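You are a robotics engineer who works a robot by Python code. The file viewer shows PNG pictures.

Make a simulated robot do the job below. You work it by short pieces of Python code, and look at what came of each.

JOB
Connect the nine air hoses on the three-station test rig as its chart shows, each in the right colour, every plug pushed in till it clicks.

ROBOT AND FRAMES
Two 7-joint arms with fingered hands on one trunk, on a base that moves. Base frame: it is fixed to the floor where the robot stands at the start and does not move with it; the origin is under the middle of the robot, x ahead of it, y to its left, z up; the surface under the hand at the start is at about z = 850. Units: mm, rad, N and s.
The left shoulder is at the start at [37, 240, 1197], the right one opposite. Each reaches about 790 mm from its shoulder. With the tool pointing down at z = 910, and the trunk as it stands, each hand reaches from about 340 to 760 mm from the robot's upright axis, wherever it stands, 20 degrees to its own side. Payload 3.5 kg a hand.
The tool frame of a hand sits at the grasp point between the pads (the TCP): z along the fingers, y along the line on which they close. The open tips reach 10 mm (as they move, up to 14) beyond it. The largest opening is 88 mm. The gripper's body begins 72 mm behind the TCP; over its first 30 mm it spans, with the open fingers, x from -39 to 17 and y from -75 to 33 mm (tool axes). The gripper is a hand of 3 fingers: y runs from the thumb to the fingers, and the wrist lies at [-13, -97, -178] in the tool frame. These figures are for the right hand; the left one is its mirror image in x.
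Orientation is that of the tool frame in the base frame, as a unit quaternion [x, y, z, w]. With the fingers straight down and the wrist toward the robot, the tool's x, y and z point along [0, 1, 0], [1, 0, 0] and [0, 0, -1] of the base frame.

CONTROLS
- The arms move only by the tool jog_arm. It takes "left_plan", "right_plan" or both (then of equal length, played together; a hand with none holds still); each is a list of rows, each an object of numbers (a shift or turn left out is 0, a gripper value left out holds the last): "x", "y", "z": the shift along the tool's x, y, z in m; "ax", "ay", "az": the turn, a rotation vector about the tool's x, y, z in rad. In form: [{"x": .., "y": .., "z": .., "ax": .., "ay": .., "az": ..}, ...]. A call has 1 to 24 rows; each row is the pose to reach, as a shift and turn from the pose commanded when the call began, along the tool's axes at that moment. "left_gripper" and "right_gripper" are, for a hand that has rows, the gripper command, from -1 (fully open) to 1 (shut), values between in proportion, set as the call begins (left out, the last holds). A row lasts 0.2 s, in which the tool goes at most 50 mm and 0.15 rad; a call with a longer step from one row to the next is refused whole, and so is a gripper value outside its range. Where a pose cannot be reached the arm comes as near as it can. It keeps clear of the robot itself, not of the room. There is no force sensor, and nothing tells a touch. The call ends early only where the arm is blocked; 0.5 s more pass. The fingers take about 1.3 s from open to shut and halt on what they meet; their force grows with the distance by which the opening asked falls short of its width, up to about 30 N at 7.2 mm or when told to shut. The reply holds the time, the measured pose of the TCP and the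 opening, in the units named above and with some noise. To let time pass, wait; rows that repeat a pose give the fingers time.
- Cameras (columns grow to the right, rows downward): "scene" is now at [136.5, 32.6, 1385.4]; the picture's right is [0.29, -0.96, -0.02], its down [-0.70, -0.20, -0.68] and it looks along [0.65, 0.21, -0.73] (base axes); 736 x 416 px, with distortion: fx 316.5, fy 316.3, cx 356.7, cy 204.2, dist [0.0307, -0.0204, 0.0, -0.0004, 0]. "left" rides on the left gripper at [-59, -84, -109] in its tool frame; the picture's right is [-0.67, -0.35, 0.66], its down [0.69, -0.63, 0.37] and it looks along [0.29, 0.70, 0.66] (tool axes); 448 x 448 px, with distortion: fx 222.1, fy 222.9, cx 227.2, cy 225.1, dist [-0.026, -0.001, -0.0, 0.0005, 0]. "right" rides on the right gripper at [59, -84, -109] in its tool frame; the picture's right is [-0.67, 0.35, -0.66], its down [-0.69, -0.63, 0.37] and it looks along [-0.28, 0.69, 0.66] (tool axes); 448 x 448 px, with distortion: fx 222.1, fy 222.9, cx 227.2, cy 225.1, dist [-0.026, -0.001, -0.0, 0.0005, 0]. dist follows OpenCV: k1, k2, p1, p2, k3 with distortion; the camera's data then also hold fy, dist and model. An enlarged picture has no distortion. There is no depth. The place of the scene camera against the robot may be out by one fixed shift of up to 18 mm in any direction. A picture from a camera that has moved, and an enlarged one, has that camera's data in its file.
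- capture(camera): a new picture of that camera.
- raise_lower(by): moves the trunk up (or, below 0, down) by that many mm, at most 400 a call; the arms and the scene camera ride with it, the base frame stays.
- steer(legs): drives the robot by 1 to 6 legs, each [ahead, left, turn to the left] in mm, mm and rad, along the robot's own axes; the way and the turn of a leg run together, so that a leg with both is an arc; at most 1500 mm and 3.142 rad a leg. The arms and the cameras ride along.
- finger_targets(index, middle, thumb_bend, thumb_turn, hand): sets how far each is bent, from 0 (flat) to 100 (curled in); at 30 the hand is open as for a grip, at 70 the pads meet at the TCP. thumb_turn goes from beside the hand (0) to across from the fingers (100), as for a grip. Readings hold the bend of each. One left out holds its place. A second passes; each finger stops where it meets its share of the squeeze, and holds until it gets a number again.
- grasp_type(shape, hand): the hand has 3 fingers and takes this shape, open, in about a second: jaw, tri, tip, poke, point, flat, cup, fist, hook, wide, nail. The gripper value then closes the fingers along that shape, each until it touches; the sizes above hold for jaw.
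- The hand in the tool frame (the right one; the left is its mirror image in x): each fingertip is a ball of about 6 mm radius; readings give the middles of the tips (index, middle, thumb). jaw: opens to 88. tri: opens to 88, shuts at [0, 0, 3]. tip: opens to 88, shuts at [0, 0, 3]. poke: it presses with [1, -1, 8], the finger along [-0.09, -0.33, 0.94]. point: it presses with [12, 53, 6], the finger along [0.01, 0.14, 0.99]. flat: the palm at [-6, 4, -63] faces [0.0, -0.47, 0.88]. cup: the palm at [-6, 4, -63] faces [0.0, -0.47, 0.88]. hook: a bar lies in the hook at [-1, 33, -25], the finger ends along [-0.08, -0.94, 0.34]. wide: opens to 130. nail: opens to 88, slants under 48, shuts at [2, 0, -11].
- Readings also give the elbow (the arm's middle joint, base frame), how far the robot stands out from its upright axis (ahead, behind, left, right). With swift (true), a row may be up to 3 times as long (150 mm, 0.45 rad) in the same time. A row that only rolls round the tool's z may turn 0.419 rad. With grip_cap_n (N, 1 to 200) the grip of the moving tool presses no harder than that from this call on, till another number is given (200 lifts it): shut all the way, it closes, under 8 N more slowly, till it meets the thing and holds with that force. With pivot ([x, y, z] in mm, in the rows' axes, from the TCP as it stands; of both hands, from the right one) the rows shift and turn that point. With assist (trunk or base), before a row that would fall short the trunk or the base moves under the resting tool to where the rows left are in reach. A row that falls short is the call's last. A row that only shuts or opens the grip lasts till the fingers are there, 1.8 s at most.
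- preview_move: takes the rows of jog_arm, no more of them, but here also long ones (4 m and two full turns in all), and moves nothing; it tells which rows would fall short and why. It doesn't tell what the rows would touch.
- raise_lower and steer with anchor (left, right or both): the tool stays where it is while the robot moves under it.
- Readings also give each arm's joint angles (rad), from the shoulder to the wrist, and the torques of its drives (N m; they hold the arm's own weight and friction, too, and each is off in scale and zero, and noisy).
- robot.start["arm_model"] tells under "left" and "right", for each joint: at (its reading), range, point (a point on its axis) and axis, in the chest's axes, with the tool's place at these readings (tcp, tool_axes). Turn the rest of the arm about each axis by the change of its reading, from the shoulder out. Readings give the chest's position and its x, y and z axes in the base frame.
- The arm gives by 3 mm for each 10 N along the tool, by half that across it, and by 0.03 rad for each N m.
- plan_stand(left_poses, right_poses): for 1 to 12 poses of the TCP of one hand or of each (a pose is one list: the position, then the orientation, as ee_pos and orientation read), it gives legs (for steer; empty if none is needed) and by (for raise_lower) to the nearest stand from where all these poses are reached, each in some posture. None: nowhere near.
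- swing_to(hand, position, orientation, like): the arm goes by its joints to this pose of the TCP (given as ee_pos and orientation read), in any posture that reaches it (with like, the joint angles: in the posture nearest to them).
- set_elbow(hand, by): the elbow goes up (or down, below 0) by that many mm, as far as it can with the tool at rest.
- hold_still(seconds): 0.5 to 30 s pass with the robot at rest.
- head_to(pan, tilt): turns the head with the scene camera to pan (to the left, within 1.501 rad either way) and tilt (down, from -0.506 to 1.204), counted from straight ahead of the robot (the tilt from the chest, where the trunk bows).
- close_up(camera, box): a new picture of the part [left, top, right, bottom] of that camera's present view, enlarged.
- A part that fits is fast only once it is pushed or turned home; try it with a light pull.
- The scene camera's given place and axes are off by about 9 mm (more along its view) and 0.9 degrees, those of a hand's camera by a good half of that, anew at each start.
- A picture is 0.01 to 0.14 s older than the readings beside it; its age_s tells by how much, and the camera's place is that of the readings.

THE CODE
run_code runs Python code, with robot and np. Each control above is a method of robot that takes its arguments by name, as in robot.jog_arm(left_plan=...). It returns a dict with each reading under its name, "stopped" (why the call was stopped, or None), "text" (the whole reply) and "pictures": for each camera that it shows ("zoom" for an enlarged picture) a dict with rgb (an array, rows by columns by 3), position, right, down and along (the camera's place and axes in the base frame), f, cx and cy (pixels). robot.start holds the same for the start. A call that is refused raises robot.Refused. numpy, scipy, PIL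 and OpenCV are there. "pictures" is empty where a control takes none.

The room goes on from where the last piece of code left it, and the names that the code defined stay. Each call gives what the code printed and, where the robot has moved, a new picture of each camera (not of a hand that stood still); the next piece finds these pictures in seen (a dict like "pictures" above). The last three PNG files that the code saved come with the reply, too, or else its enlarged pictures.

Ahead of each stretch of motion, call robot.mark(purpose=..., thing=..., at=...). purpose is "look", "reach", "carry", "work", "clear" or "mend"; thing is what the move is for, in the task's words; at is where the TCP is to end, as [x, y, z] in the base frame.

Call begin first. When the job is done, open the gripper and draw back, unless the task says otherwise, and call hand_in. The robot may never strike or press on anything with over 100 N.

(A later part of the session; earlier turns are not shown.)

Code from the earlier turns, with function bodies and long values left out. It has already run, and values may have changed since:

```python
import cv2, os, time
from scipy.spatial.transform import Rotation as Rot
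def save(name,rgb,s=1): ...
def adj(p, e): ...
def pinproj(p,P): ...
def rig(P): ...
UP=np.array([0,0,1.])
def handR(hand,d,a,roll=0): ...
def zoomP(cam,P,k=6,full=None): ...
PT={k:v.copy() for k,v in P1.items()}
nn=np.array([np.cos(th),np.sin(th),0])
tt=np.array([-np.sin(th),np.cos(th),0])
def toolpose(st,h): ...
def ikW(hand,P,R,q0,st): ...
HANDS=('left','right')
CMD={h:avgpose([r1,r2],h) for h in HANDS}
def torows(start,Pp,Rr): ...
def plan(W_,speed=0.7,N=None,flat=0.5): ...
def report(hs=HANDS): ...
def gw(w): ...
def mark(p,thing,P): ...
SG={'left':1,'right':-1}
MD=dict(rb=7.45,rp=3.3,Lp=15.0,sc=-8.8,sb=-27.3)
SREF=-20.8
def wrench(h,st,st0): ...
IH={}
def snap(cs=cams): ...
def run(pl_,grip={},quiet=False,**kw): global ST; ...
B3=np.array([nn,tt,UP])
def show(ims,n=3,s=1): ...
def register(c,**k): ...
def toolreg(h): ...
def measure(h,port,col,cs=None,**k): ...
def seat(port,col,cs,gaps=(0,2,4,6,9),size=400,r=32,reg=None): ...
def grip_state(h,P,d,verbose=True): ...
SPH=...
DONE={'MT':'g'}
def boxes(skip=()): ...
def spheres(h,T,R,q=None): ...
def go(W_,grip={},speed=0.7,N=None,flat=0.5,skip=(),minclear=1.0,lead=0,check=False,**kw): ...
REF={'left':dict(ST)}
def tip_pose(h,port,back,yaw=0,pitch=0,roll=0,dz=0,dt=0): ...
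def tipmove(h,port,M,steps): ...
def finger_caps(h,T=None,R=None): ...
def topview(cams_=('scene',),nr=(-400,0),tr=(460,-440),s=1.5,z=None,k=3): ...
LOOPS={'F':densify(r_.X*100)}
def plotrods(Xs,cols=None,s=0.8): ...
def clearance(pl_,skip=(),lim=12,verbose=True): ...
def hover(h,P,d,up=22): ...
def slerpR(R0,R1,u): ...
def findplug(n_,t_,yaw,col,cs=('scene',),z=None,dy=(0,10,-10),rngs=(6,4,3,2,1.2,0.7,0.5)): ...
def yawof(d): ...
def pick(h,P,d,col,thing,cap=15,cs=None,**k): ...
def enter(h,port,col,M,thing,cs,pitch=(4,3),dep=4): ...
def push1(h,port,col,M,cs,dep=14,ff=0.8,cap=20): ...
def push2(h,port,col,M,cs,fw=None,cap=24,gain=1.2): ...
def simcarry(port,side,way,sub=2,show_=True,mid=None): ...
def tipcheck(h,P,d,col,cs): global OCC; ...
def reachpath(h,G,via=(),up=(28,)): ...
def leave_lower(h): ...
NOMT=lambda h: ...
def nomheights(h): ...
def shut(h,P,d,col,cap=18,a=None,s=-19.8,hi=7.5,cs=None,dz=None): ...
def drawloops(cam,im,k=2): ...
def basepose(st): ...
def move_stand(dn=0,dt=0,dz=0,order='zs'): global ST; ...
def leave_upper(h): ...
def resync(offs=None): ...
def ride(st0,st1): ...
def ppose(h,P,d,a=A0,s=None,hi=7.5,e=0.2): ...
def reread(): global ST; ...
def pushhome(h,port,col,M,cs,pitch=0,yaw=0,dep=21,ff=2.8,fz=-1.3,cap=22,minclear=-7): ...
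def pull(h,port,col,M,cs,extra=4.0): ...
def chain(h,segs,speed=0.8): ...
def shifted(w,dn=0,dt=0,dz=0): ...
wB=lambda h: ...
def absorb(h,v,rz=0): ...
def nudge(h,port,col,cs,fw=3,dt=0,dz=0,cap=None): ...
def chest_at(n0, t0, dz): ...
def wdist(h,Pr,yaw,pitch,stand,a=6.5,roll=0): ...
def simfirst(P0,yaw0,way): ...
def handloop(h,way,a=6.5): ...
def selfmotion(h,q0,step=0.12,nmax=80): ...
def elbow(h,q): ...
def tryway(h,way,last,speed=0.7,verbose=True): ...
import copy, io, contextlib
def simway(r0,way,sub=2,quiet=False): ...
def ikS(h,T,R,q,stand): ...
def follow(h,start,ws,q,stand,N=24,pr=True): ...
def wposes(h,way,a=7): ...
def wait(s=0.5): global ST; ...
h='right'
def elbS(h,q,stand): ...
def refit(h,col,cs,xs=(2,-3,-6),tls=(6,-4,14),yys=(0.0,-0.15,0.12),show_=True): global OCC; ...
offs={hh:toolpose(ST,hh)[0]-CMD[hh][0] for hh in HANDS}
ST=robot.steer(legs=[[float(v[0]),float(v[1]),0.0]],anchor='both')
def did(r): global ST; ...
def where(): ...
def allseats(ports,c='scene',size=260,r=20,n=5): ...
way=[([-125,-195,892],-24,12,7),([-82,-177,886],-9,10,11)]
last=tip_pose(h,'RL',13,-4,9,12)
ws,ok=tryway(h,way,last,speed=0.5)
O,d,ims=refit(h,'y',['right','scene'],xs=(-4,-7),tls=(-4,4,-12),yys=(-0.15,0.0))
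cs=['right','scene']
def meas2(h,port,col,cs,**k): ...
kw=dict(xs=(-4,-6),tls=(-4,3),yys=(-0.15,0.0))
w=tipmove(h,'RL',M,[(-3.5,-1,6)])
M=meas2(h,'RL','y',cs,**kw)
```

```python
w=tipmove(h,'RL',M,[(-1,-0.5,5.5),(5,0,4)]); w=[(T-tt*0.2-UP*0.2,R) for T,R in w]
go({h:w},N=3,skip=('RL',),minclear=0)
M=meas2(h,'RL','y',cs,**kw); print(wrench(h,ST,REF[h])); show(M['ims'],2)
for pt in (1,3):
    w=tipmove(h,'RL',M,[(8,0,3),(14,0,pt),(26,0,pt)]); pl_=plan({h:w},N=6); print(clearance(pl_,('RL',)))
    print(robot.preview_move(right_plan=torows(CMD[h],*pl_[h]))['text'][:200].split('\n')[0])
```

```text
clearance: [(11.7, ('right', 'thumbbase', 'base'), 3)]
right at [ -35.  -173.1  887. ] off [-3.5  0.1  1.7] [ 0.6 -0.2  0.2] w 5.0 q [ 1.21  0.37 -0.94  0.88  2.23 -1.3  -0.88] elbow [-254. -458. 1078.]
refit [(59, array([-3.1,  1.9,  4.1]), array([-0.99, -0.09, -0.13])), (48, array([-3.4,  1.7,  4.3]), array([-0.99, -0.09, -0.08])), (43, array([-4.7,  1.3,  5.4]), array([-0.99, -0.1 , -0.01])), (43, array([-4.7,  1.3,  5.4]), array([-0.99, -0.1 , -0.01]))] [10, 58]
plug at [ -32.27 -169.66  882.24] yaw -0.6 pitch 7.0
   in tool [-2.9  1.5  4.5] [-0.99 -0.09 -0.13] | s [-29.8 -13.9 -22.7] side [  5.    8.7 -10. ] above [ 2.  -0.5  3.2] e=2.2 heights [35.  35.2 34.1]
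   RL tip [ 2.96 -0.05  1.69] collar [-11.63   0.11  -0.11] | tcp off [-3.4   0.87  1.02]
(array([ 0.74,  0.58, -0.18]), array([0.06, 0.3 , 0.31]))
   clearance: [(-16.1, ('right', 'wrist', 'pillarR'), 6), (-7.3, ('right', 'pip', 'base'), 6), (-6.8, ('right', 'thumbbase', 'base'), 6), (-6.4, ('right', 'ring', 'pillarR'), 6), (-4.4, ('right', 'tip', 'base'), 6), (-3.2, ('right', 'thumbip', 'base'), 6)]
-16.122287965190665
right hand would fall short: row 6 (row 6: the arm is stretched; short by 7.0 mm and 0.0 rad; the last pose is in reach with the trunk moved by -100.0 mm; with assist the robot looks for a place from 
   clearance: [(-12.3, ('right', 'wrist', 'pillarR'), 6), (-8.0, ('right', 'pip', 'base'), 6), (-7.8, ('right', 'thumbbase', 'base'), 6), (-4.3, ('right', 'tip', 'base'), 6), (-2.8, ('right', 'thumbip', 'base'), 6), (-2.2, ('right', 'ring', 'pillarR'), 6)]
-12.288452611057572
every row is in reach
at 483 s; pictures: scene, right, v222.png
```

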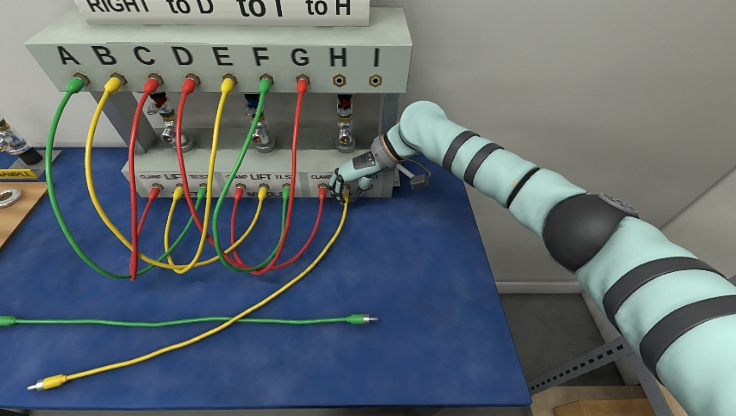

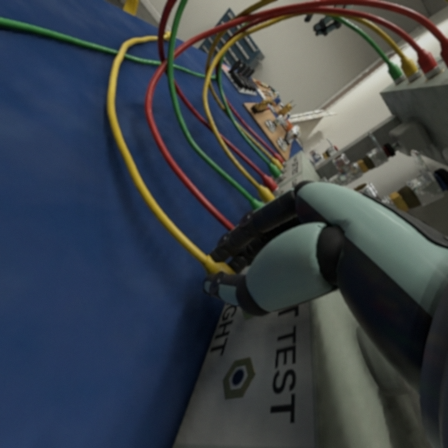

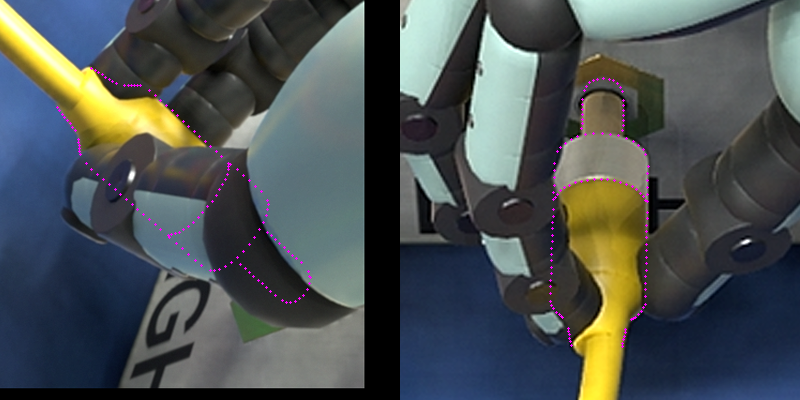

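```python
T0,R0=CMD[h]; Q=Rot.from_rotvec(tt*np.radians(1.5)).as_matrix()
go({h:[(T0+nn*8.5+UP*1.0-tt*0.4,Q@R0)]},N=3,skip=('RL',),minclear=0)
M=meas2(h,'RL','y',cs,**kw); print(wrench(h,ST,REF[h])); show(M['ims'],2)
```

```text
clearance: [(3.1, ('right', 'thumbbase', 'base'), 3), (6.9, ('right', 'wrist', 'pillarR'), 3), (8.0, ('right', 'pip', 'base'), 3), (10.1, ('right', 'tip', 'base'), 3)]
right at [ -28.5 -173.1  888.8] off [-5.5  0.4  2.5] [ 0.4 -0.1  1. ] w 5.0 q [ 1.25  0.31 -0.92  0.73  2.29 -1.38 -0.92] elbow [-250. -435. 1086.]
refit [(40, array([-1.8,  0.9,  6. ]), array([-0.99, -0.13, -0.05])), (40, array([-1.8,  0.9,  6. ]), array([-0.99, -0.13, -0.05])), (39, array([-1.1,  0.8,  4.8]), array([-0.99, -0.09, -0.07])), (38, array([-2. ,  0.8,  6.2]), array([-0.99, -0.14, -0.05]))] [8, 34]
plug at [ -26.13 -169.29  882.29] yaw -1.7 pitch 0.6
   in tool [-2.3  1.1  5.6] [-0.99 -0.13 -0.05] | s [-29.6 -13.7 -23.7] side [  5.1   9.5 -10.3] above [2.5 1.1 4.1] e=3.0 heights [36.5 36.2 35.1]
   RL tip [ 9.35 -0.37 -2.27] collar [-5.34  0.07 -2.41] | tcp off [-5.04  1.89  1.34]
(array([-9.97, -1.6 ,  0.64]), array([0.28, 0.07, 0.02]))
at 484 s; pictures: scene, right, v223.png
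```

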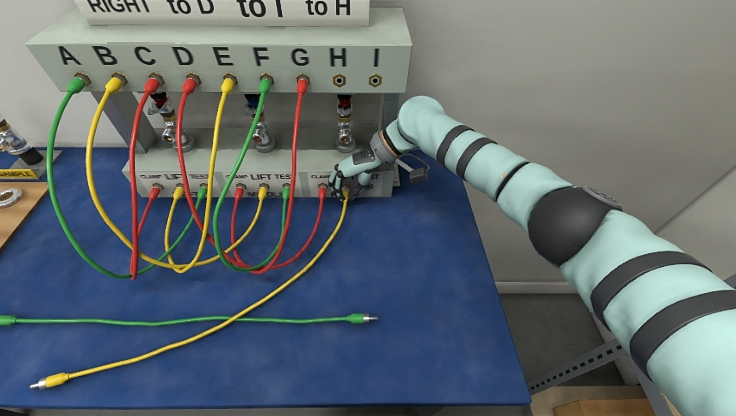

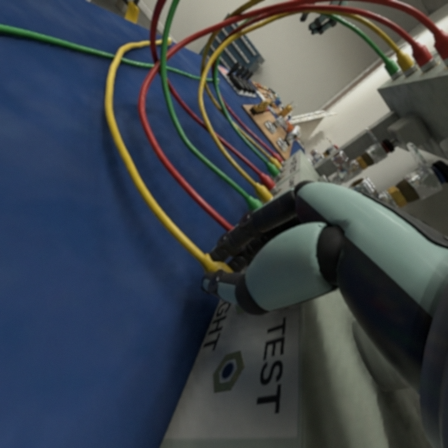

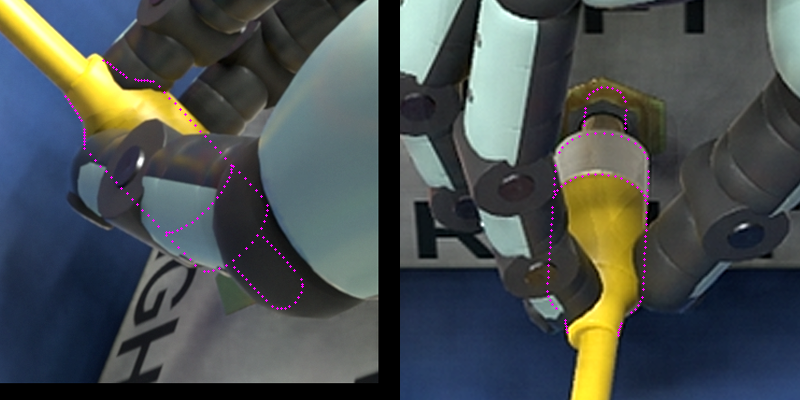

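```python
OCC=finger_caps(h); s_=seat('RL','y',['scene'],gaps=(5,6,7,8,9),r=26,size=500); OCC=[]; show(s_[3],1)
```

```text
SEAT RL gap 8.33 side [0.02 0.04] yaw,pitch [-1.5 -1. ] inl [29]
at 484 s; pictures: v224.png
```

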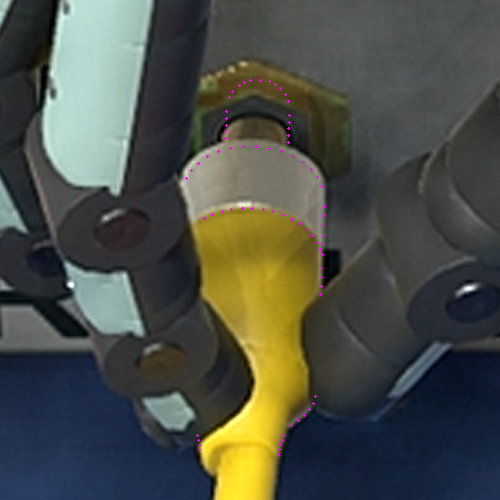

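```python
T0,R0=CMD[h]
go({h:[(T0+nn*1+UP*1.0-tt*0.5,R0),(T0+nn*3.5+UP*1.2-tt*0.8,R0)]},N=2,skip=('RL',),minclear=-2)
print(wrench(h,ST,REF[h]),B3@(toolreg(h)[0]-CMD[h][0]))
OCC=finger_caps(h); s_=seat('RL','y',['scene'],gaps=(3,4,5,6,7,8),r=26,size=500); OCC=[]; show(s_[3],1)
```

```text
clearance: [(0.9, ('right', 'thumbbase', 'base'), 2), (4.2, ('right', 'wrist', 'pillarR'), 2), (4.6, ('right', 'pip', 'base'), 2), (6.6, ('right', 'tip', 'base'), 2), (9.0, ('right', 'thumbip', 'base'), 2), (11.4, ('right', 'wrist', 'beam'), 2)]
right at [ -26.  -171.2  891.1] off [-6.5  3.2  3.6] [ 0.6 -0.   1. ] w 5.0 q [ 1.26  0.29 -0.91  0.69  2.3  -1.4  -0.94] elbow [-252. -429. 1088.]
(array([-14.81,  -0.5 ,   0.94]), array([ 0.2 , -0.38, -0.33])) [-5.63  1.76  1.3 ]
SEAT RL gap 5.84 side [-0.04  0.04] yaw,pitch [-1.1 -1.2] inl [28]
at 484 s; pictures: scene, v225.png
```

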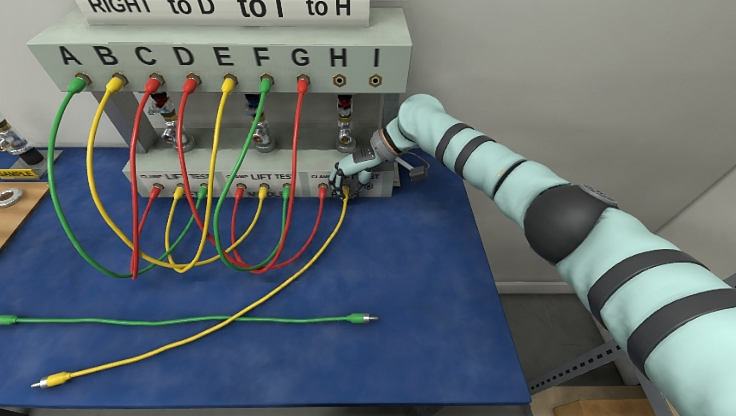

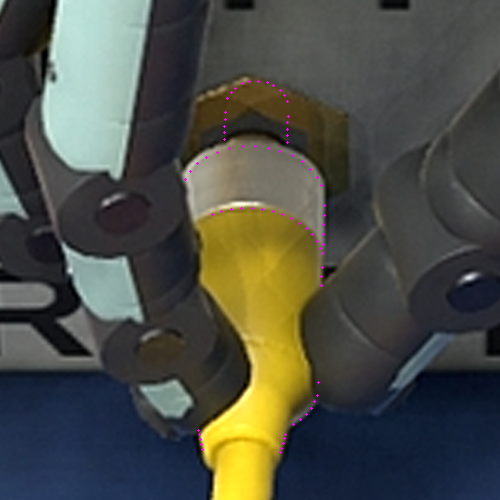

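```python
def shoulder_pose(h,port,gap,s=-31,a=12,roll=12,yaw=10,e=0.0):
    R=Rot.from_euler('z',SG[h]*yaw,degrees=True).as_matrix()@handR(h,nn,np.radians(a),-SG[h]*np.radians(roll))
    tp=NOMT(h)@R.T; c=(tp[0]+tp[2])/2
    return PT[port]+nn*(0.3-gap+s)+UP*e-c,R
Ts,Rs_=shoulder_pose(h,'RL',5.8)
print(rig(Ts),rig(CMD[h][0]),np.degrees(Rot.from_matrix(Rs_@CMD[h][1].T).as_rotvec()@B3.T))
print((rig(Ts+NOMT(h)[0]@Rs_.T)-rig(PT['RL'])).round(1),(rig(Ts+NOMT(h)[1]@Rs_.T)-rig(PT['RL'])).round(1),(rig(Ts+NOMT(h)[2]@Rs_.T)-rig(PT['RL'])).round(1))
fo=np.array([-2.6,0.5,1.8])@B3
mark('mend','yellow hose plug in RIGHT LIFT port (regrip)',Ts)
T0,R0=CMD[h]
go({h:[(Ts-fo,Rs_)]},N=3,lead=2,grip={h:gw(22)},skip=('RL',),minclear=-2)
print(B3@(toolreg(h)[0]-CMD[h][0]))
OCC=finger_caps(h); s_=seat('RL','y',['scene','right'],gaps=(3,4,5,6,7,8),r=30,size=500); OCC=[]
grip_state(h,s_[1]+s_[2]*SREF,s_[2]); show(s_[3],2)
```

```text
[ -34.61 -170.31  888.45] [ -19.53 -174.38  887.46] [  0.42 -12.86 -17.8 ]
[-37.  11.   1.] [-23.    7.8   4.6] [-36. -11.  -1.]
   clearance: [(0.9, ('right', 'thumbbase', 'base'), 1), (4.2, ('right', 'wrist', 'pillarR'), 1), (4.6, ('right', 'pip', 'base'), 1), (6.6, ('right', 'tip', 'base'), 1), (9.0, ('right', 'thumbip', 'base'), 1), (11.4, ('right', 'wrist', 'beam'), 1)]
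right at [ -34.3 -171.1  888.3] off [-2.3 -0.3  1.6] [ 0.6 -0.2  0.4] w 22.6 q [ 1.15  0.57 -1.12  1.36  1.69 -0.72 -0.48] elbow [-268. -520. 1077.]
[-2.26 -0.65  0.19]
SEAT RL gap 4.34 side [ 0.07 -0.31] yaw,pitch [-0.4  1.2] inl [58, 23]
   in tool [-8.2  1.5  5.5] [-0.96  0.16  0.22] | s [-31.8 -18.3 -32.6] side [ 17.6  14.9 -17.7] above [-0.8  3.3  0.9] e=0.8 heights [37.2 41.  32.4]
at 487 s; pictures: scene, right, v226.png
```

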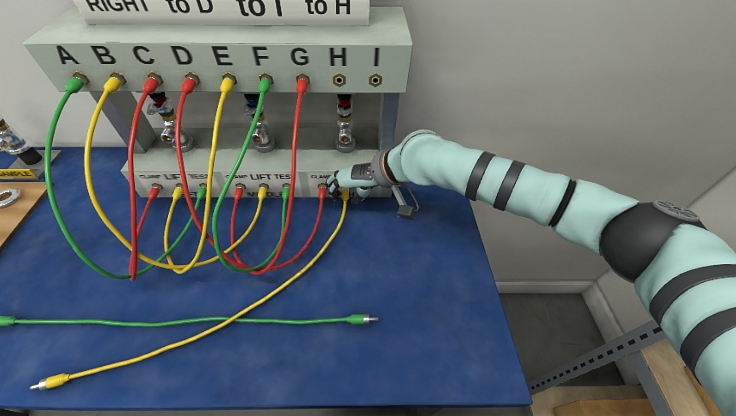

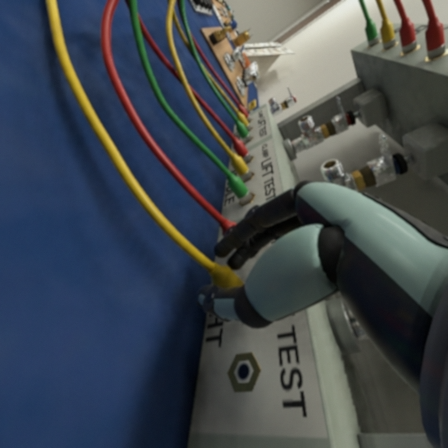

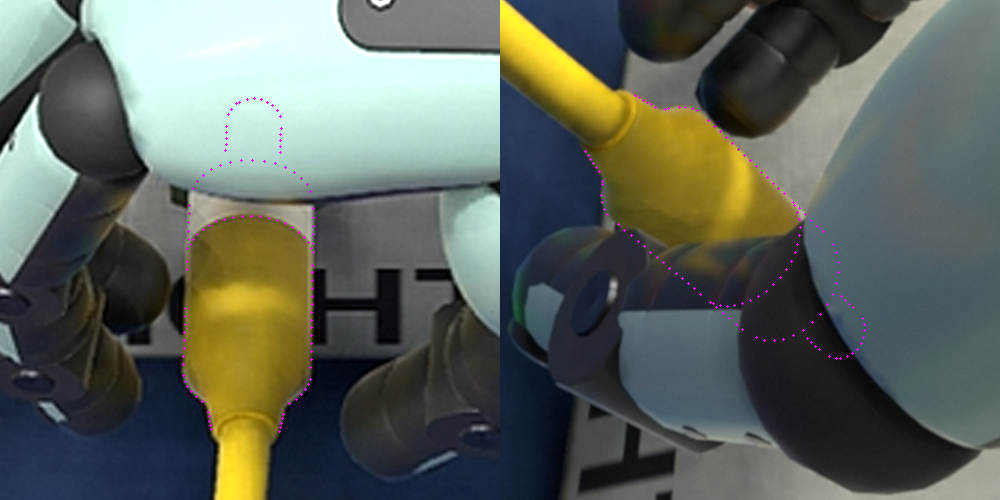

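```python
T0,R0=CMD[h]; mark('work','yellow hose plug into RIGHT LIFT port',T0+nn*6)
T1=T0+nn*0.8-UP*0.3
run({h:(np.array([T1]*4),np.array([R0]*4))},grip={h:1},grip_cap_n=27); REF[h]=dict(ST)
print(np.array(ST['right_fingertips']))
go({h:[(T1+nn*4-tt*0.4-UP*0.2,R0),(T1+nn*13-tt*2.2-UP*1.0,R0)]},N=4,lead=1,flat=0.7,skip=('RL',),minclear=-8)
print(wrench(h,ST,REF[h]),B3@(toolreg(h)[0]-CMD[h][0]))
OCC=finger_caps(h); s_=seat('RL','y',['scene','right'],gaps=(0,1,2,3,4),r=30,size=500); OCC=[]
grip_state(h,s_[1]+s_[2]*SREF,s_[2]); show(s_[3],2)
```

```text
right at [ -34.7 -170.8  888.3] off [-3.5  0.   1.9] [ 0.8 -0.2  0.8] w 7.5 q [ 1.15  0.57 -1.12  1.35  1.69 -0.73 -0.49] elbow [-268. -518. 1077.]
[[ 4.7  6.3  3.2]
 [-8.3 11.6  2.2]
 [ 0.8 -7.6  0.9]]
   clearance: [(0.7, ('right', 'tip', 'base'), 5), (2.4, ('right', 'pip', 'base'), 5)]
right at [ -28.5 -169.2  889.1] off [-10.3   3.8   3.7] [0.9 0.  1. ] w 2.8 q [ 1.16  0.54 -1.1   1.29  1.75 -0.75 -0.56] elbow [-268. -509. 1072.]
(array([-16.69,   0.87,   0.6 ]), array([-0.14, -0.07, -0.25])) [-10.35   2.75   2.38]
SEAT RL gap 0.30 side [ 0.03 -0.02] yaw,pitch [0.6 0.3] inl [25, 2]
   in tool [-6.3 -0.   5.8] [-0.96  0.17  0.23] | s [-32.3 -17.7 -30.8] side [ 6.8  9.8 -6.2] above [-0.6  2.   1.8] e=1.1 heights [36.3 39.5 36.2]
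at 490 s; pictures: scene, right, left, v227.png
```

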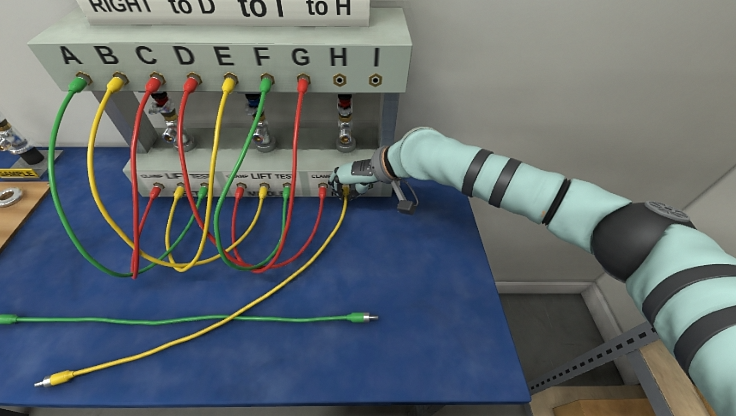

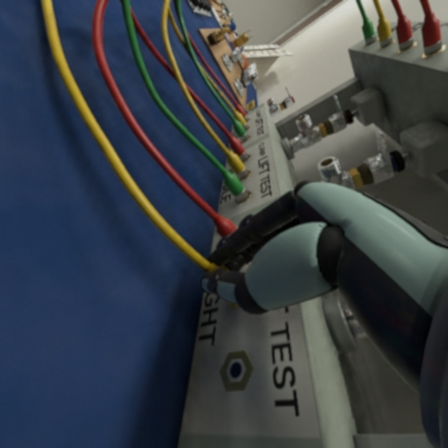

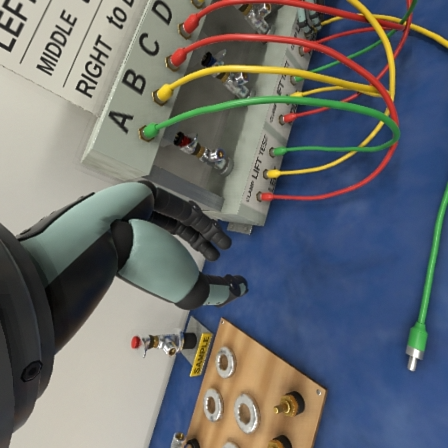

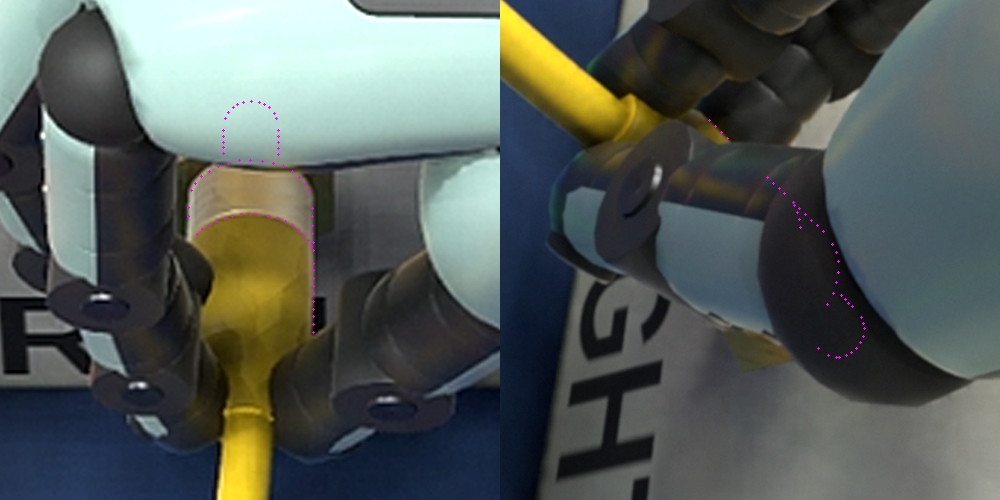

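```python
T0,R0=CMD[h]
go({h:[(T0+nn*7.5-tt*2.6-UP*1.4,R0)]},N=3,skip=('RL',),minclear=-12,grip={h:1},grip_cap_n=30)
print(wrench(h,ST,REF[h]),B3@(toolreg(h)[0]-CMD[h][0]))
OCC=finger_caps(h); s_=seat('RL','y',['scene'],gaps=(-2,-1,0,1),r=30,size=500); OCC=[]
grip_state(h,s_[1]+s_[2]*SREF,s_[2]); show(s_[3],2)
```

```text
clearance: [(-6.0, ('right', 'tip', 'base'), 3), (-5.2, ('right', 'pip', 'base'), 3), (11.3, ('right', 'thumbip', 'base'), 3)]
right at [ -26.2 -170.4  889.2] off [-15.5   5.2   5.2] [1.  0.1 1.3] w 2.7 q [ 1.16  0.53 -1.09  1.26  1.78 -0.77 -0.59] elbow [-266. -507. 1076.]
(array([-29.91,   4.15,   1.93]), array([-0.14, -0.18, -0.34])) [-16.57   5.6    3.68]
SEAT RL gap 0.44 side [0.04 0.03] yaw,pitch [ 0.7 -0.2] inl [26]
   in tool [-5.6  0.1  4. ] [-0.96  0.16  0.24] | s [-31.7 -20.3 -32. ] side [ 7.4 11.1 -7. ] above [-2.2  0.4 -0.9] e=-1.1 heights [35.1 38.4 33.8]
at 491 s; pictures: scene, v228.png
```

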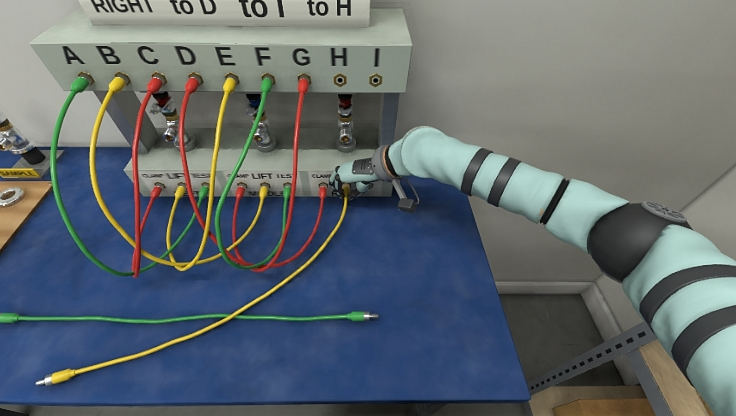

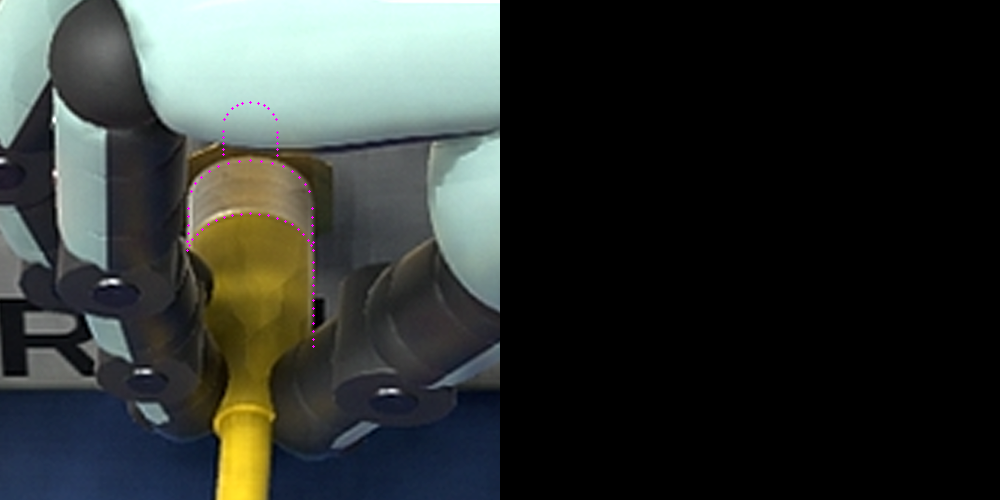

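```python
T0,R0=CMD[h]
mark('work','yellow hose plug in RIGHT LIFT port (pull test)',T0-nn*22)
go({h:[(T0-nn*22.5+tt*7.0+UP*3.6,R0)]},N=4,skip=('RL',),minclear=-12)
ims=[]
for k in range(2):
    if k: wait(0.5)
    print(ST['clock'],wrench(h,ST,REF[h]),B3@(toolreg(h)[0]-CMD[h][0]))
    OCC=finger_caps(h); s_=seat('RL','y',['scene'],gaps=(0,1,2,3,4),r=30,size=500); OCC=[]
    grip_state(h,s_[1]+s_[2]*SREF,s_[2]); ims+=s_[3]
    if s_[0]>1.1: break
show(ims,2)
```

```text
clearance: [(-2.5, ('right', 'tip', 'base'), 1), (-0.9, ('right', 'pip', 'base'), 1)]
right at [ -32.7 -169.4  888.7] off [ 0.5 -0.8  1.1] [ 0.7 -0.2  0.5] w 1.7 q [ 1.15  0.57 -1.12  1.36  1.67 -0.72 -0.46] elbow [-268. -518. 1077.]
492.3 (array([12.31, -2.46,  1.43]), array([-0.17, -0.02, -0.21])) [ 1.36 -0.85  1.48]
SEAT RL gap 1.08 side [0.29 0.03] yaw,pitch [-0.6 -0.1] inl [33]
   in tool [-9.   0.8  6.4] [-0.96  0.15  0.24] | s [-33.4 -22.8 -31.8] side [ 5.8  9.5 -8. ] above [-0.8  1.7  2. ] e=1.0 heights [36.2 39.3 36.3]
492.9 (array([10.91, -3.2 ,  1.29]), array([-0.16, -0.1 , -0.21])) [ 1.13 -0.88  1.53]
SEAT RL gap 1.34 side [0.3  0.03] yaw,pitch [-0.6 -0.1] inl [32]
   in tool [-8.9  0.8  6.5] [-0.96  0.15  0.24] | s [-33.4 -22.7 -30.5] side [ 5.7  9.5 -7.3] above [-0.7  1.7  1.7] e=1.0 heights [36.2 39.3 36.2]
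at 493 s; pictures: scene, right, left, v229.png
```

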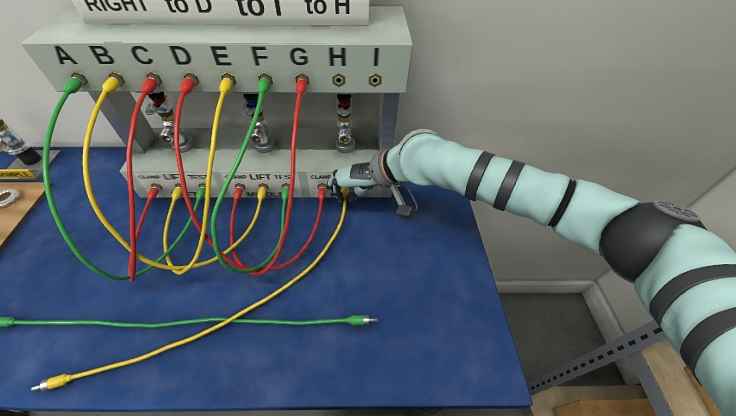

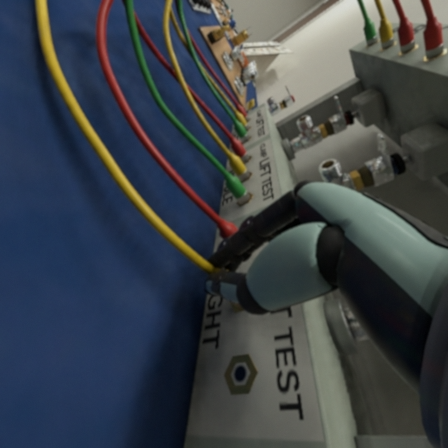

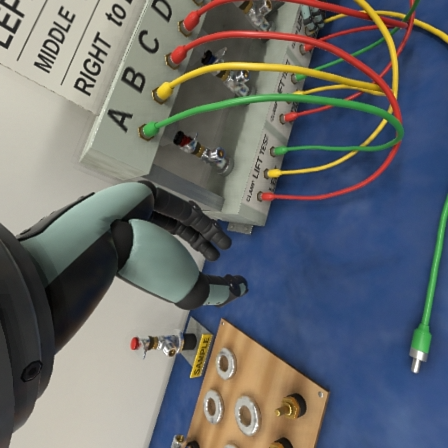

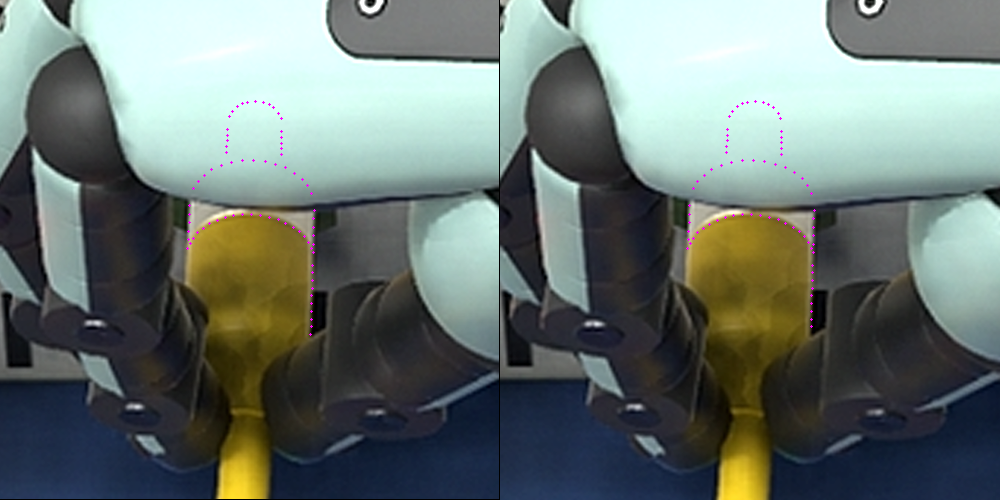

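```python
T0,R0=CMD[h]
go({h:[(T0-nn*2.8+tt*0.6,R0)]},N=1,skip=('RL',),minclear=-12)
ims=[]
for k in range(2):
    if k: wait(0.5)
    print(ST['clock'],wrench(h,ST,REF[h]),B3@(toolreg(h)[0]-CMD[h][0]))
    OCC=finger_caps(h); s_=seat('RL','y',['scene'],gaps=(0,1,2,3,4,6,9),r=30,size=500); OCC=[]
    grip_state(h,s_[1]+s_[2]*SREF,s_[2]); ims+=s_[3]
    if s_[0]>2.0: break
show(ims,2)
```

```text
right at [ -33.8 -170.8  889. ] off [ 2.2 -2.8  1.4] [ 0.7 -0.6  0.3] w 1.5 q [ 1.15  0.57 -1.12  1.37  1.66 -0.72 -0.45] elbow [-269. -520. 1078.]
493.5 (array([12.51, -2.35,  1.45]), array([-0.23, -0.2 , -0.35])) [ 0.81 -1.44  0.18]
SEAT RL gap 2.18 side [0.27 0.04] yaw,pitch [-0.3 -0.2] inl [34]
   in tool [-11.4   1.3   5.6] [-0.96  0.16  0.25] | s [-36.5 -25.  -31.9] side [ 5.4  9.4 -7.6] above [-2.3  0.3  0.7] e=-0.3 heights [34.7 38.  35.2]
at 494 s; pictures: scene, v230.png
```

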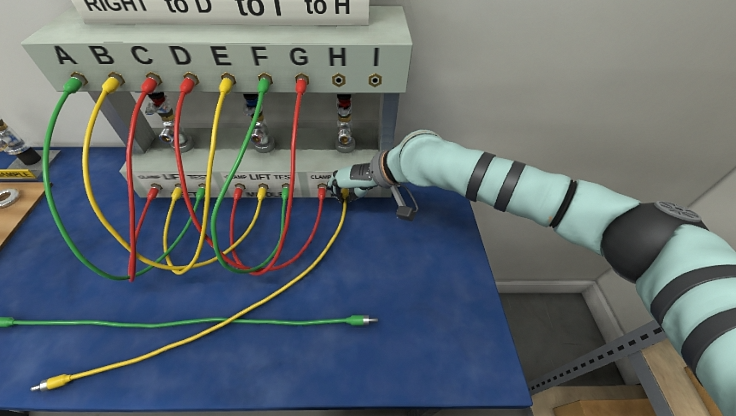

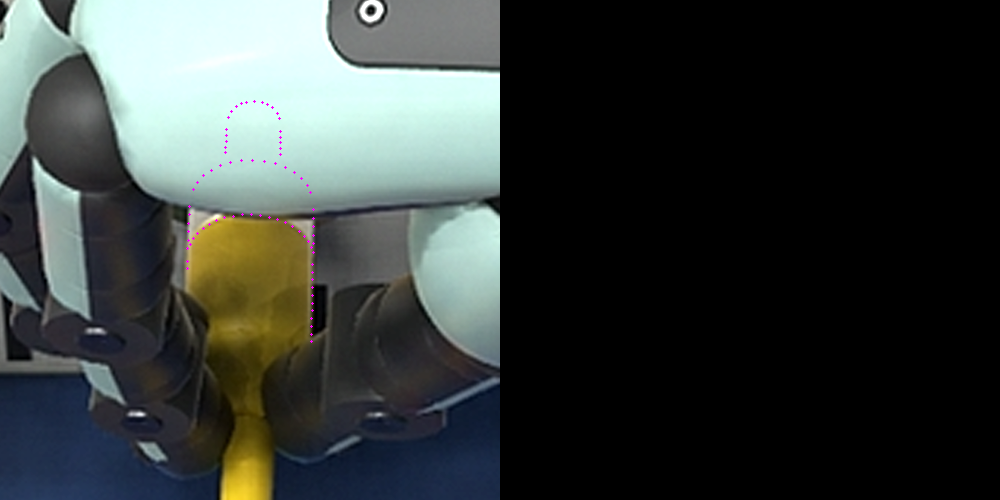

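```python
T0,R0=CMD[h]
mark('work','yellow hose plug into RIGHT LIFT port',T0+nn*8)
go({h:[(T0+nn*8-tt*1.6-UP*0.6,R0),(T0+nn*19-tt*5.2-UP*2.4,R0)]},N=4,skip=('RL',),minclear=-12)
print(ST['clock'],wrench(h,ST,REF[h]),B3@(toolreg(h)[0]-CMD[h][0]))
OCC=finger_caps(h); s_=seat('RL','y',['scene'],gaps=(0,1,2,3),r=30,size=500); OCC=[]
grip_state(h,s_[1]+s_[2]*SREF,s_[2])
Pg,dg,im1=findplug(-267.5,-190.7,-91,'g',('scene',)); 
show(s_[3]+[cv2.resize(im1[0],(500,500))],2); save('top.png',topview(tr=(460,-340)))
```

```text
clearance: [(-0.5, ('right', 'tip', 'base'), 4), (1.1, ('right', 'pip', 'base'), 4)]
right at [ -28.2 -170.   890.1] off [-11.2   3.2   4.9] [0.8 0.1 0.8] w 1.5 q [ 1.16  0.54 -1.09  1.28  1.75 -0.76 -0.55] elbow [-265. -506. 1073.]
494.8 (array([-20.15,   0.11,   2.09]), array([-0.04,  0.02, -0.07])) [-12.95   3.19   3.85]
SEAT RL gap 0.35 side [-0.01  0.01] yaw,pitch [ 0.3 -0. ] inl [29]
   in tool [-8.   0.4  6. ] [-0.96  0.16  0.24] | s [-34.5 -22.5 -31.9] side [ 6.4 10.2 -8.5] above [-1.1  2.3  1.4] e=0.8 heights [35.9 39.9 35.7]
plug at [-267.95 -190.4   856.74] yaw -90.3 pitch 0.3 inl [102] / 111
at 495 s; pictures: scene, right, left, v231.png, top.png
```

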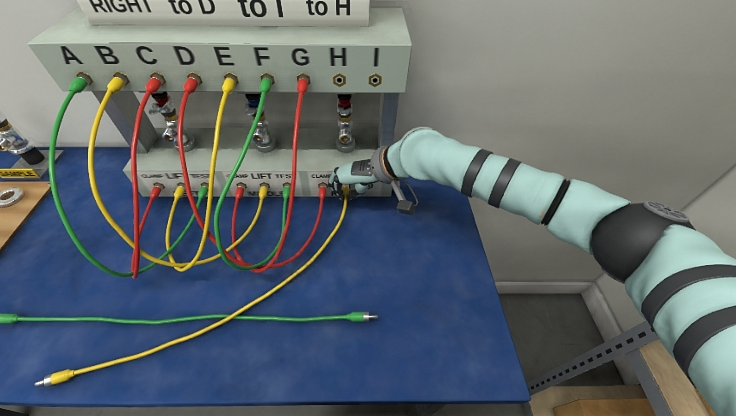

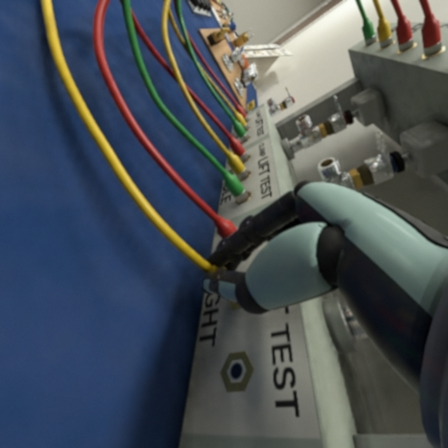

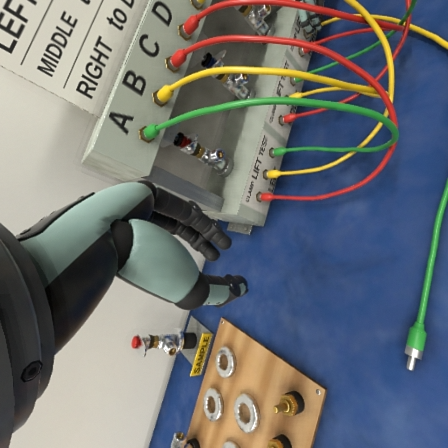

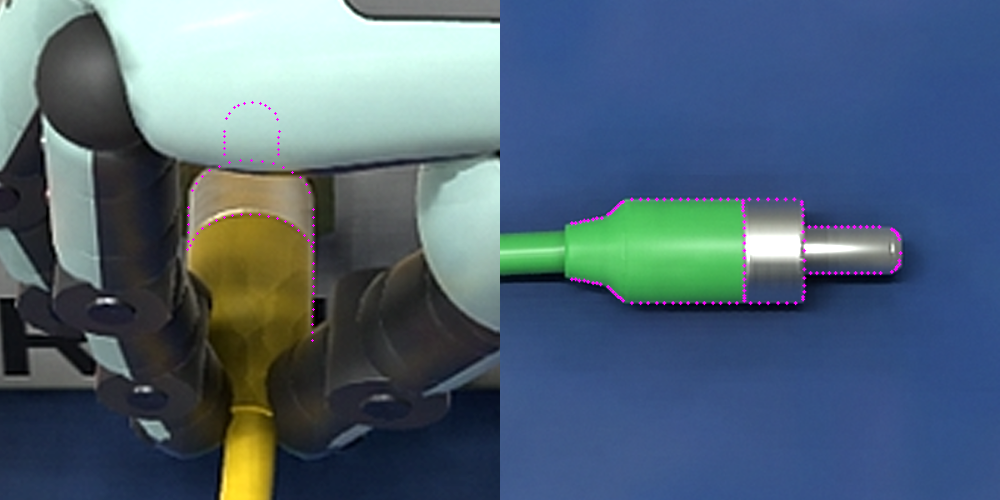

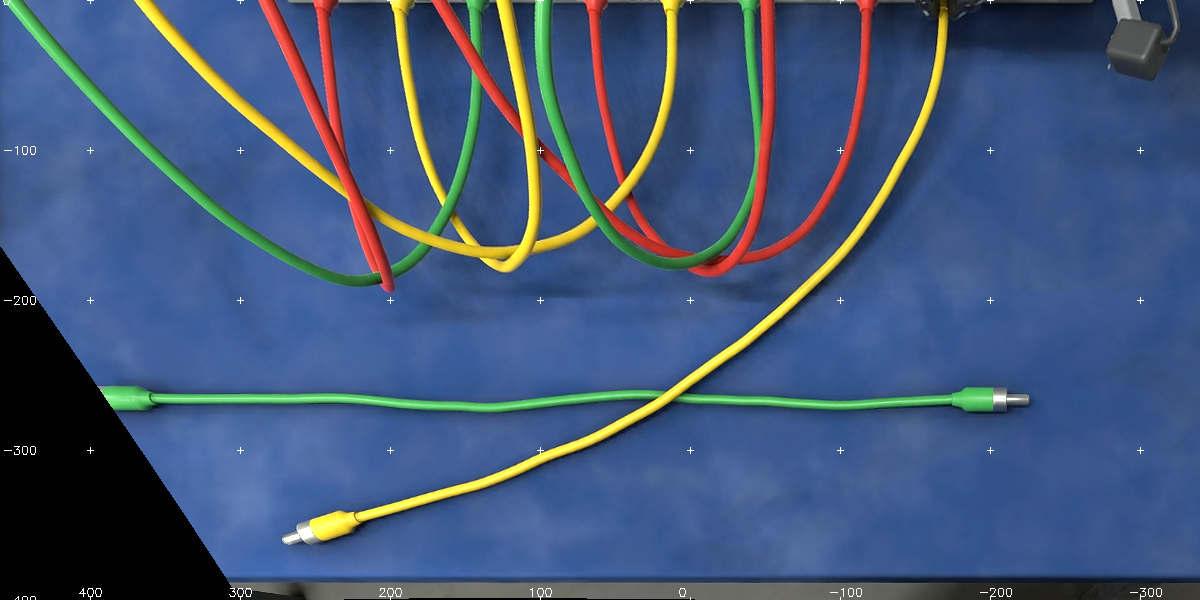

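```python
def collar_profile(p,c='scene',nrep=3,spread=25):
    P=PT[p]; e=register(c,near=P,nmax=3,verbose=False); ss=np.arange(-14,5,0.05); prof=[]; strips=[]
    for k in range(nrep):
        dist=(P-seen[c]['position'])@seen[c]['along']
        v=adj(zoomP(c,P-nn*8,k=6),e); toC=v['position']-P; u=toC-nn*(toC@nn); u/=np.linalg.norm(u); w_=np.cross(nn,u)
        an=np.radians(np.linspace(-spread,spread,21))
        X=P+ss[:,None,None]*nn+7.45*(np.cos(an)[None,:,None]*u+np.sin(an)[None,:,None]*w_)
        uv=pinproj(v,X.reshape(-1,3)).reshape(len(ss),21,2).astype(np.float32)
        im=cv2.remap(v['rgb'].astype(np.float32),uv[...,0],uv[...,1],cv2.INTER_CUBIC); prof.append(im.mean(1)); strips.append(im)
    return ss,np.mean(prof,0),np.mean(strips,0)
from scipy.ndimage import gaussian_filter1d as gf
def gaps(ports,c='scene'):
    out={}; ims=[]
    for p in ports:
        ss,pr,st_=collar_profile(p,c); b=gf(pr[:,2],3); mn=gf(pr.min(1),3); chroma=gf((pr[:,0]-pr[:,2])/(pr.sum(1)+1),3)
        m=(ss>-12)&(ss<-7); rear=ss[m][np.argmax(np.gradient(b if DONE.get(p)!='g' or 1 else mn)[m])]
        m=(ss>-3.5)&(ss<2); front=ss[m][np.argmax(np.gradient(chroma)[m])]
        out[p]=(round(float(-rear-9.1),2),round(float(-front),2))
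        im=cv2.resize(np.clip(st_[::-1]*1.2,0,255).astype(np.uint8),(80,len(ss))); 
        for s0 in (0,-9.1): y=int((ss[-1]-s0)/0.05); cv2.line(im,(0,y),(12,y),(255,0,255),1)
        cv2.putText(im,p,(4,14),0,0.5,(255,255,255),1); ims.append(im)
    print(out); show(ims,len(ims)); return out
DONE['RL']='y'
G0=gaps(['A','B','C','D','E','F','G','LC','LL','LT','MC','ML','MT','RC'])
```

```text
{'A': (-0.2, -0.3), 'B': (-0.3, -0.45), 'C': (0.2, -0.15), 'D': (0.55, 0.05), 'E': (0.05, -0.55), 'F': (-0.05, -0.5), 'G': (0.3, -0.3), 'LC': (-0.2, -0.3), 'LL': (-0.0, -0.2), 'LT': (-0.15, -0.25), 'MC': (0.75, 0.5), 'ML': (0.35, -0.0), 'MT': (0.05, -0.25), 'RC': (0.2, -0.1)}
at 495 s; pictures: v232.png
```

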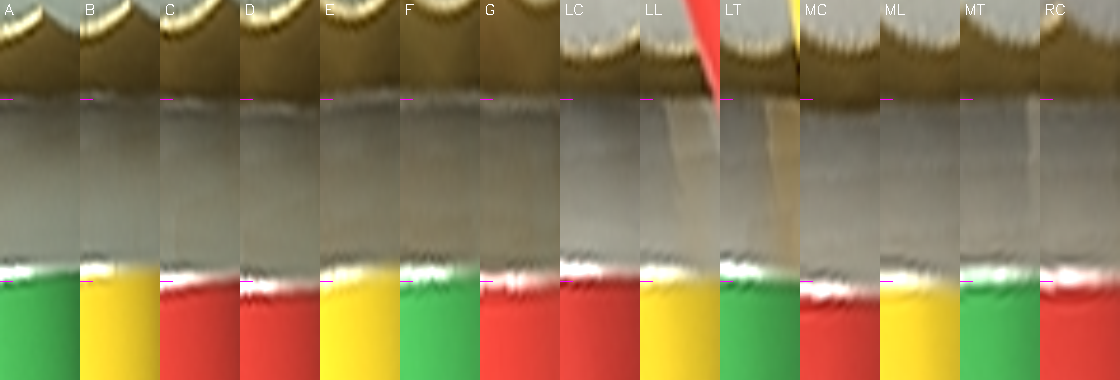

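```python
print([(n,np.round(c,0).tolist(),r) for n,c,r in SPH])
import itertools
def poseclear(h,T,R,q0,skip):
    q,ok=ikW(h,T,R,q0,ST)
    if not ok: return None
    w={}
    for n,c,r_ in spheres(h,T,R,q):
        c=rig(c)
        for k,(lo,hi) in boxes(skip).items():
            dd=np.linalg.norm(np.maximum(0,np.maximum(np.array(lo)-c,c-np.array(hi))))-r_
            if dd<w.get(k,(1e9,))[0]: w[k]=(round(dd,1),n)
        for k,L in LOOPS.items():
            own=min(np.linalg.norm(L[0]-rig(PT[skip[0]])),np.linalg.norm(L[-1]-rig(PT[skip[0]])))<45
            if own and n in('tip','thumbip','pip'): continue
            dd=np.linalg.norm(L-c,axis=1).min()-r_-3
            if dd<w.get('loop'+k,(1e9,))[0]: w['loop'+k]=(round(dd,1),n)
    return sorted([(v[0],k,v[1]) for k,v in w.items()]),q
q0=np.array(ST['right_joint angles'])
for port in ('RC','ML','MC'):
    res=[]
    for a_,ro,yw in itertools.product((10,16,22),(0,8,16,24),(5,12,20)):
        T,R=shoulder_pose(h,port,0.3,a=a_,roll=ro,yaw=yw); r=poseclear(h,T+nn*3,R,q0,(port,))
        if r: res.append((r[0][0][0],(a_,ro,yw),r[0][:3],r[1][3].round(2)))
    res.sort(key=lambda r:-r[0]); print(port,len(res))
    for r in res[:6]: print('   ',r[1:])
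```

```text
[('wrist', [13, -97, -178], 53), ('ring', [13, -64, -134], 39), ('ring', [13, -50, -118], 37), ('palm', [10, -25, -95], 28), ('palm', [8, 0, -80], 26), ('knuckle', [12, 22, -70], 12), ('knuckle', [-10, 22, -70], 12), ('thumbbase', [0, -35, -58], 18), ('pip', [10, 40, -33], 8), ('pip', [-9, 34, -30], 8), ('thumbip', [0, -28, -14], 8), ('tip', [9, 16, 3], 6), ('tip', [0, -16, 3], 6), ('camera', [-64, -97, -121], 21)]
RC 36
    ((16, 0, 5), [(np.float64(8.6), 'plugRL', 'thumbip'), (np.float64(9.9), 'base', 'tip'), (np.float64(27.6), 'beam', 'wrist')], np.float64(1.11))
    ((10, 0, 5), [(np.float64(8.5), 'plugRL', 'thumbip'), (np.float64(9.7), 'base', 'tip'), (np.float64(10.0), 'beam', 'wrist')], np.float64(0.99))
    ((22, 0, 5), [(np.float64(8.5), 'plugRL', 'thumbip'), (np.float64(10.3), 'base', 'tip'), (np.float64(28.7), 'plugMT', 'pip')], np.float64(1.22))
    ((22, 0, 12), [(np.float64(8.5), 'base', 'tip'), (np.float64(9.3), 'plugRL', 'thumbip'), (np.float64(27.4), 'plugMT', 'pip')], np.float64(1.26))
    ((16, 0, 12), [(np.float64(8.1), 'base', 'tip'), (np.float64(9.2), 'plugRL', 'thumbip'), (np.float64(28.9), 'plugMT', 'pip')], np.float64(1.17))
    ((22, 8, 20), [(np.float64(6.9), 'base', 'tip'), (np.float64(7.3), 'plugRL', 'thumbip'), (np.float64(28.7), 'table', 'tip')], np.float64(1.36))
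ML 33
    ((10, 24, 20), [(np.float64(2.7), 'plugMT', 'thumbip'), (np.float64(6.8), 'base', 'tip'), (np.float64(8.0), 'loopF', 'thumbip')], np.float64(0.91))
    ((10, 16, 12), [(np.float64(2.4), 'plugMT', 'thumbip'), (np.float64(8.1), 'base', 'tip'), (np.float64(9.0), 'loopF', 'thumbip')], np.float64(0.69))
    ((22, 24, 12), [(np.float64(2.3), 'plugMT', 'thumbip'), (np.float64(4.5), 'loopG', 'wrist'), (np.float64(7.5), 'loopF', 'thumbip')], np.float64(0.98))
    ((22, 16, 5), [(np.float64(2.2), 'plugMT', 'thumbip'), (np.float64(2.9), 'loopG', 'wrist'), (np.float64(8.7), 'loopF', 'thumbip')], np.float64(0.86))
    ((16, 16, 5), [(np.float64(2.0), 'plugMT', 'thumbip'), (np.float64(8.8), 'loopF', 'thumbip'), (np.float64(10.1), 'base', 'tip')], np.float64(0.72))
    ((10, 16, 5), [(np.float64(1.8), 'plugMT', 'thumbip'), (np.float64(9.1), 'loopF', 'thumbip'), (np.float64(9.8), 'base', 'tip')], np.float64(0.5))
MC 14
    ((22, 24, 5), [(np.float64(-6.5), 'loopG', 'forearm'), (np.float64(1.3), 'plugML', 'thumbip'), (np.float64(6.3), 'loopB', 'thumbip')], np.float64(0.56))
    ((16, 24, 12), [(np.float64(-10.9), 'loopG', 'forearm'), (np.float64(1.8), 'plugML', 'thumbip'), (np.float64(6.9), 'loopB', 'thumbip')], np.float64(0.56))
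    ((10, 24, 20), [(np.float64(-14.7), 'loopG', 'forearm'), (np.float64(2.7), 'plugML', 'thumbip'), (np.float64(6.8), 'base', 'tip')], np.float64(0.58))
    ((22, 24, 12), [(np.float64(-16.8), 'loopG', 'forearm'), (np.float64(2.3), 'plugML', 'thumbip'), (np.float64(7.2), 'loopB', 'thumbip')], np.float64(0.7))
    ((22, 8, 20), [(np.float64(-20.4), 'loopG', 'forearm'), (np.float64(-13.3), 'loopF', 'wrist'), (np.float64(-5.7), 'loopE', 'wrist')], np.float64(0.42))
    ((16, 24, 20), [(np.float64(-23.0), 'loopG', 'forearm'), (np.float64(3.3), 'plugML', 'thumbip'), (np.float64(7.2), 'base', 'tip')], np.float64(0.7))
at 495 s; pictures: none, as the robot has not moved
```

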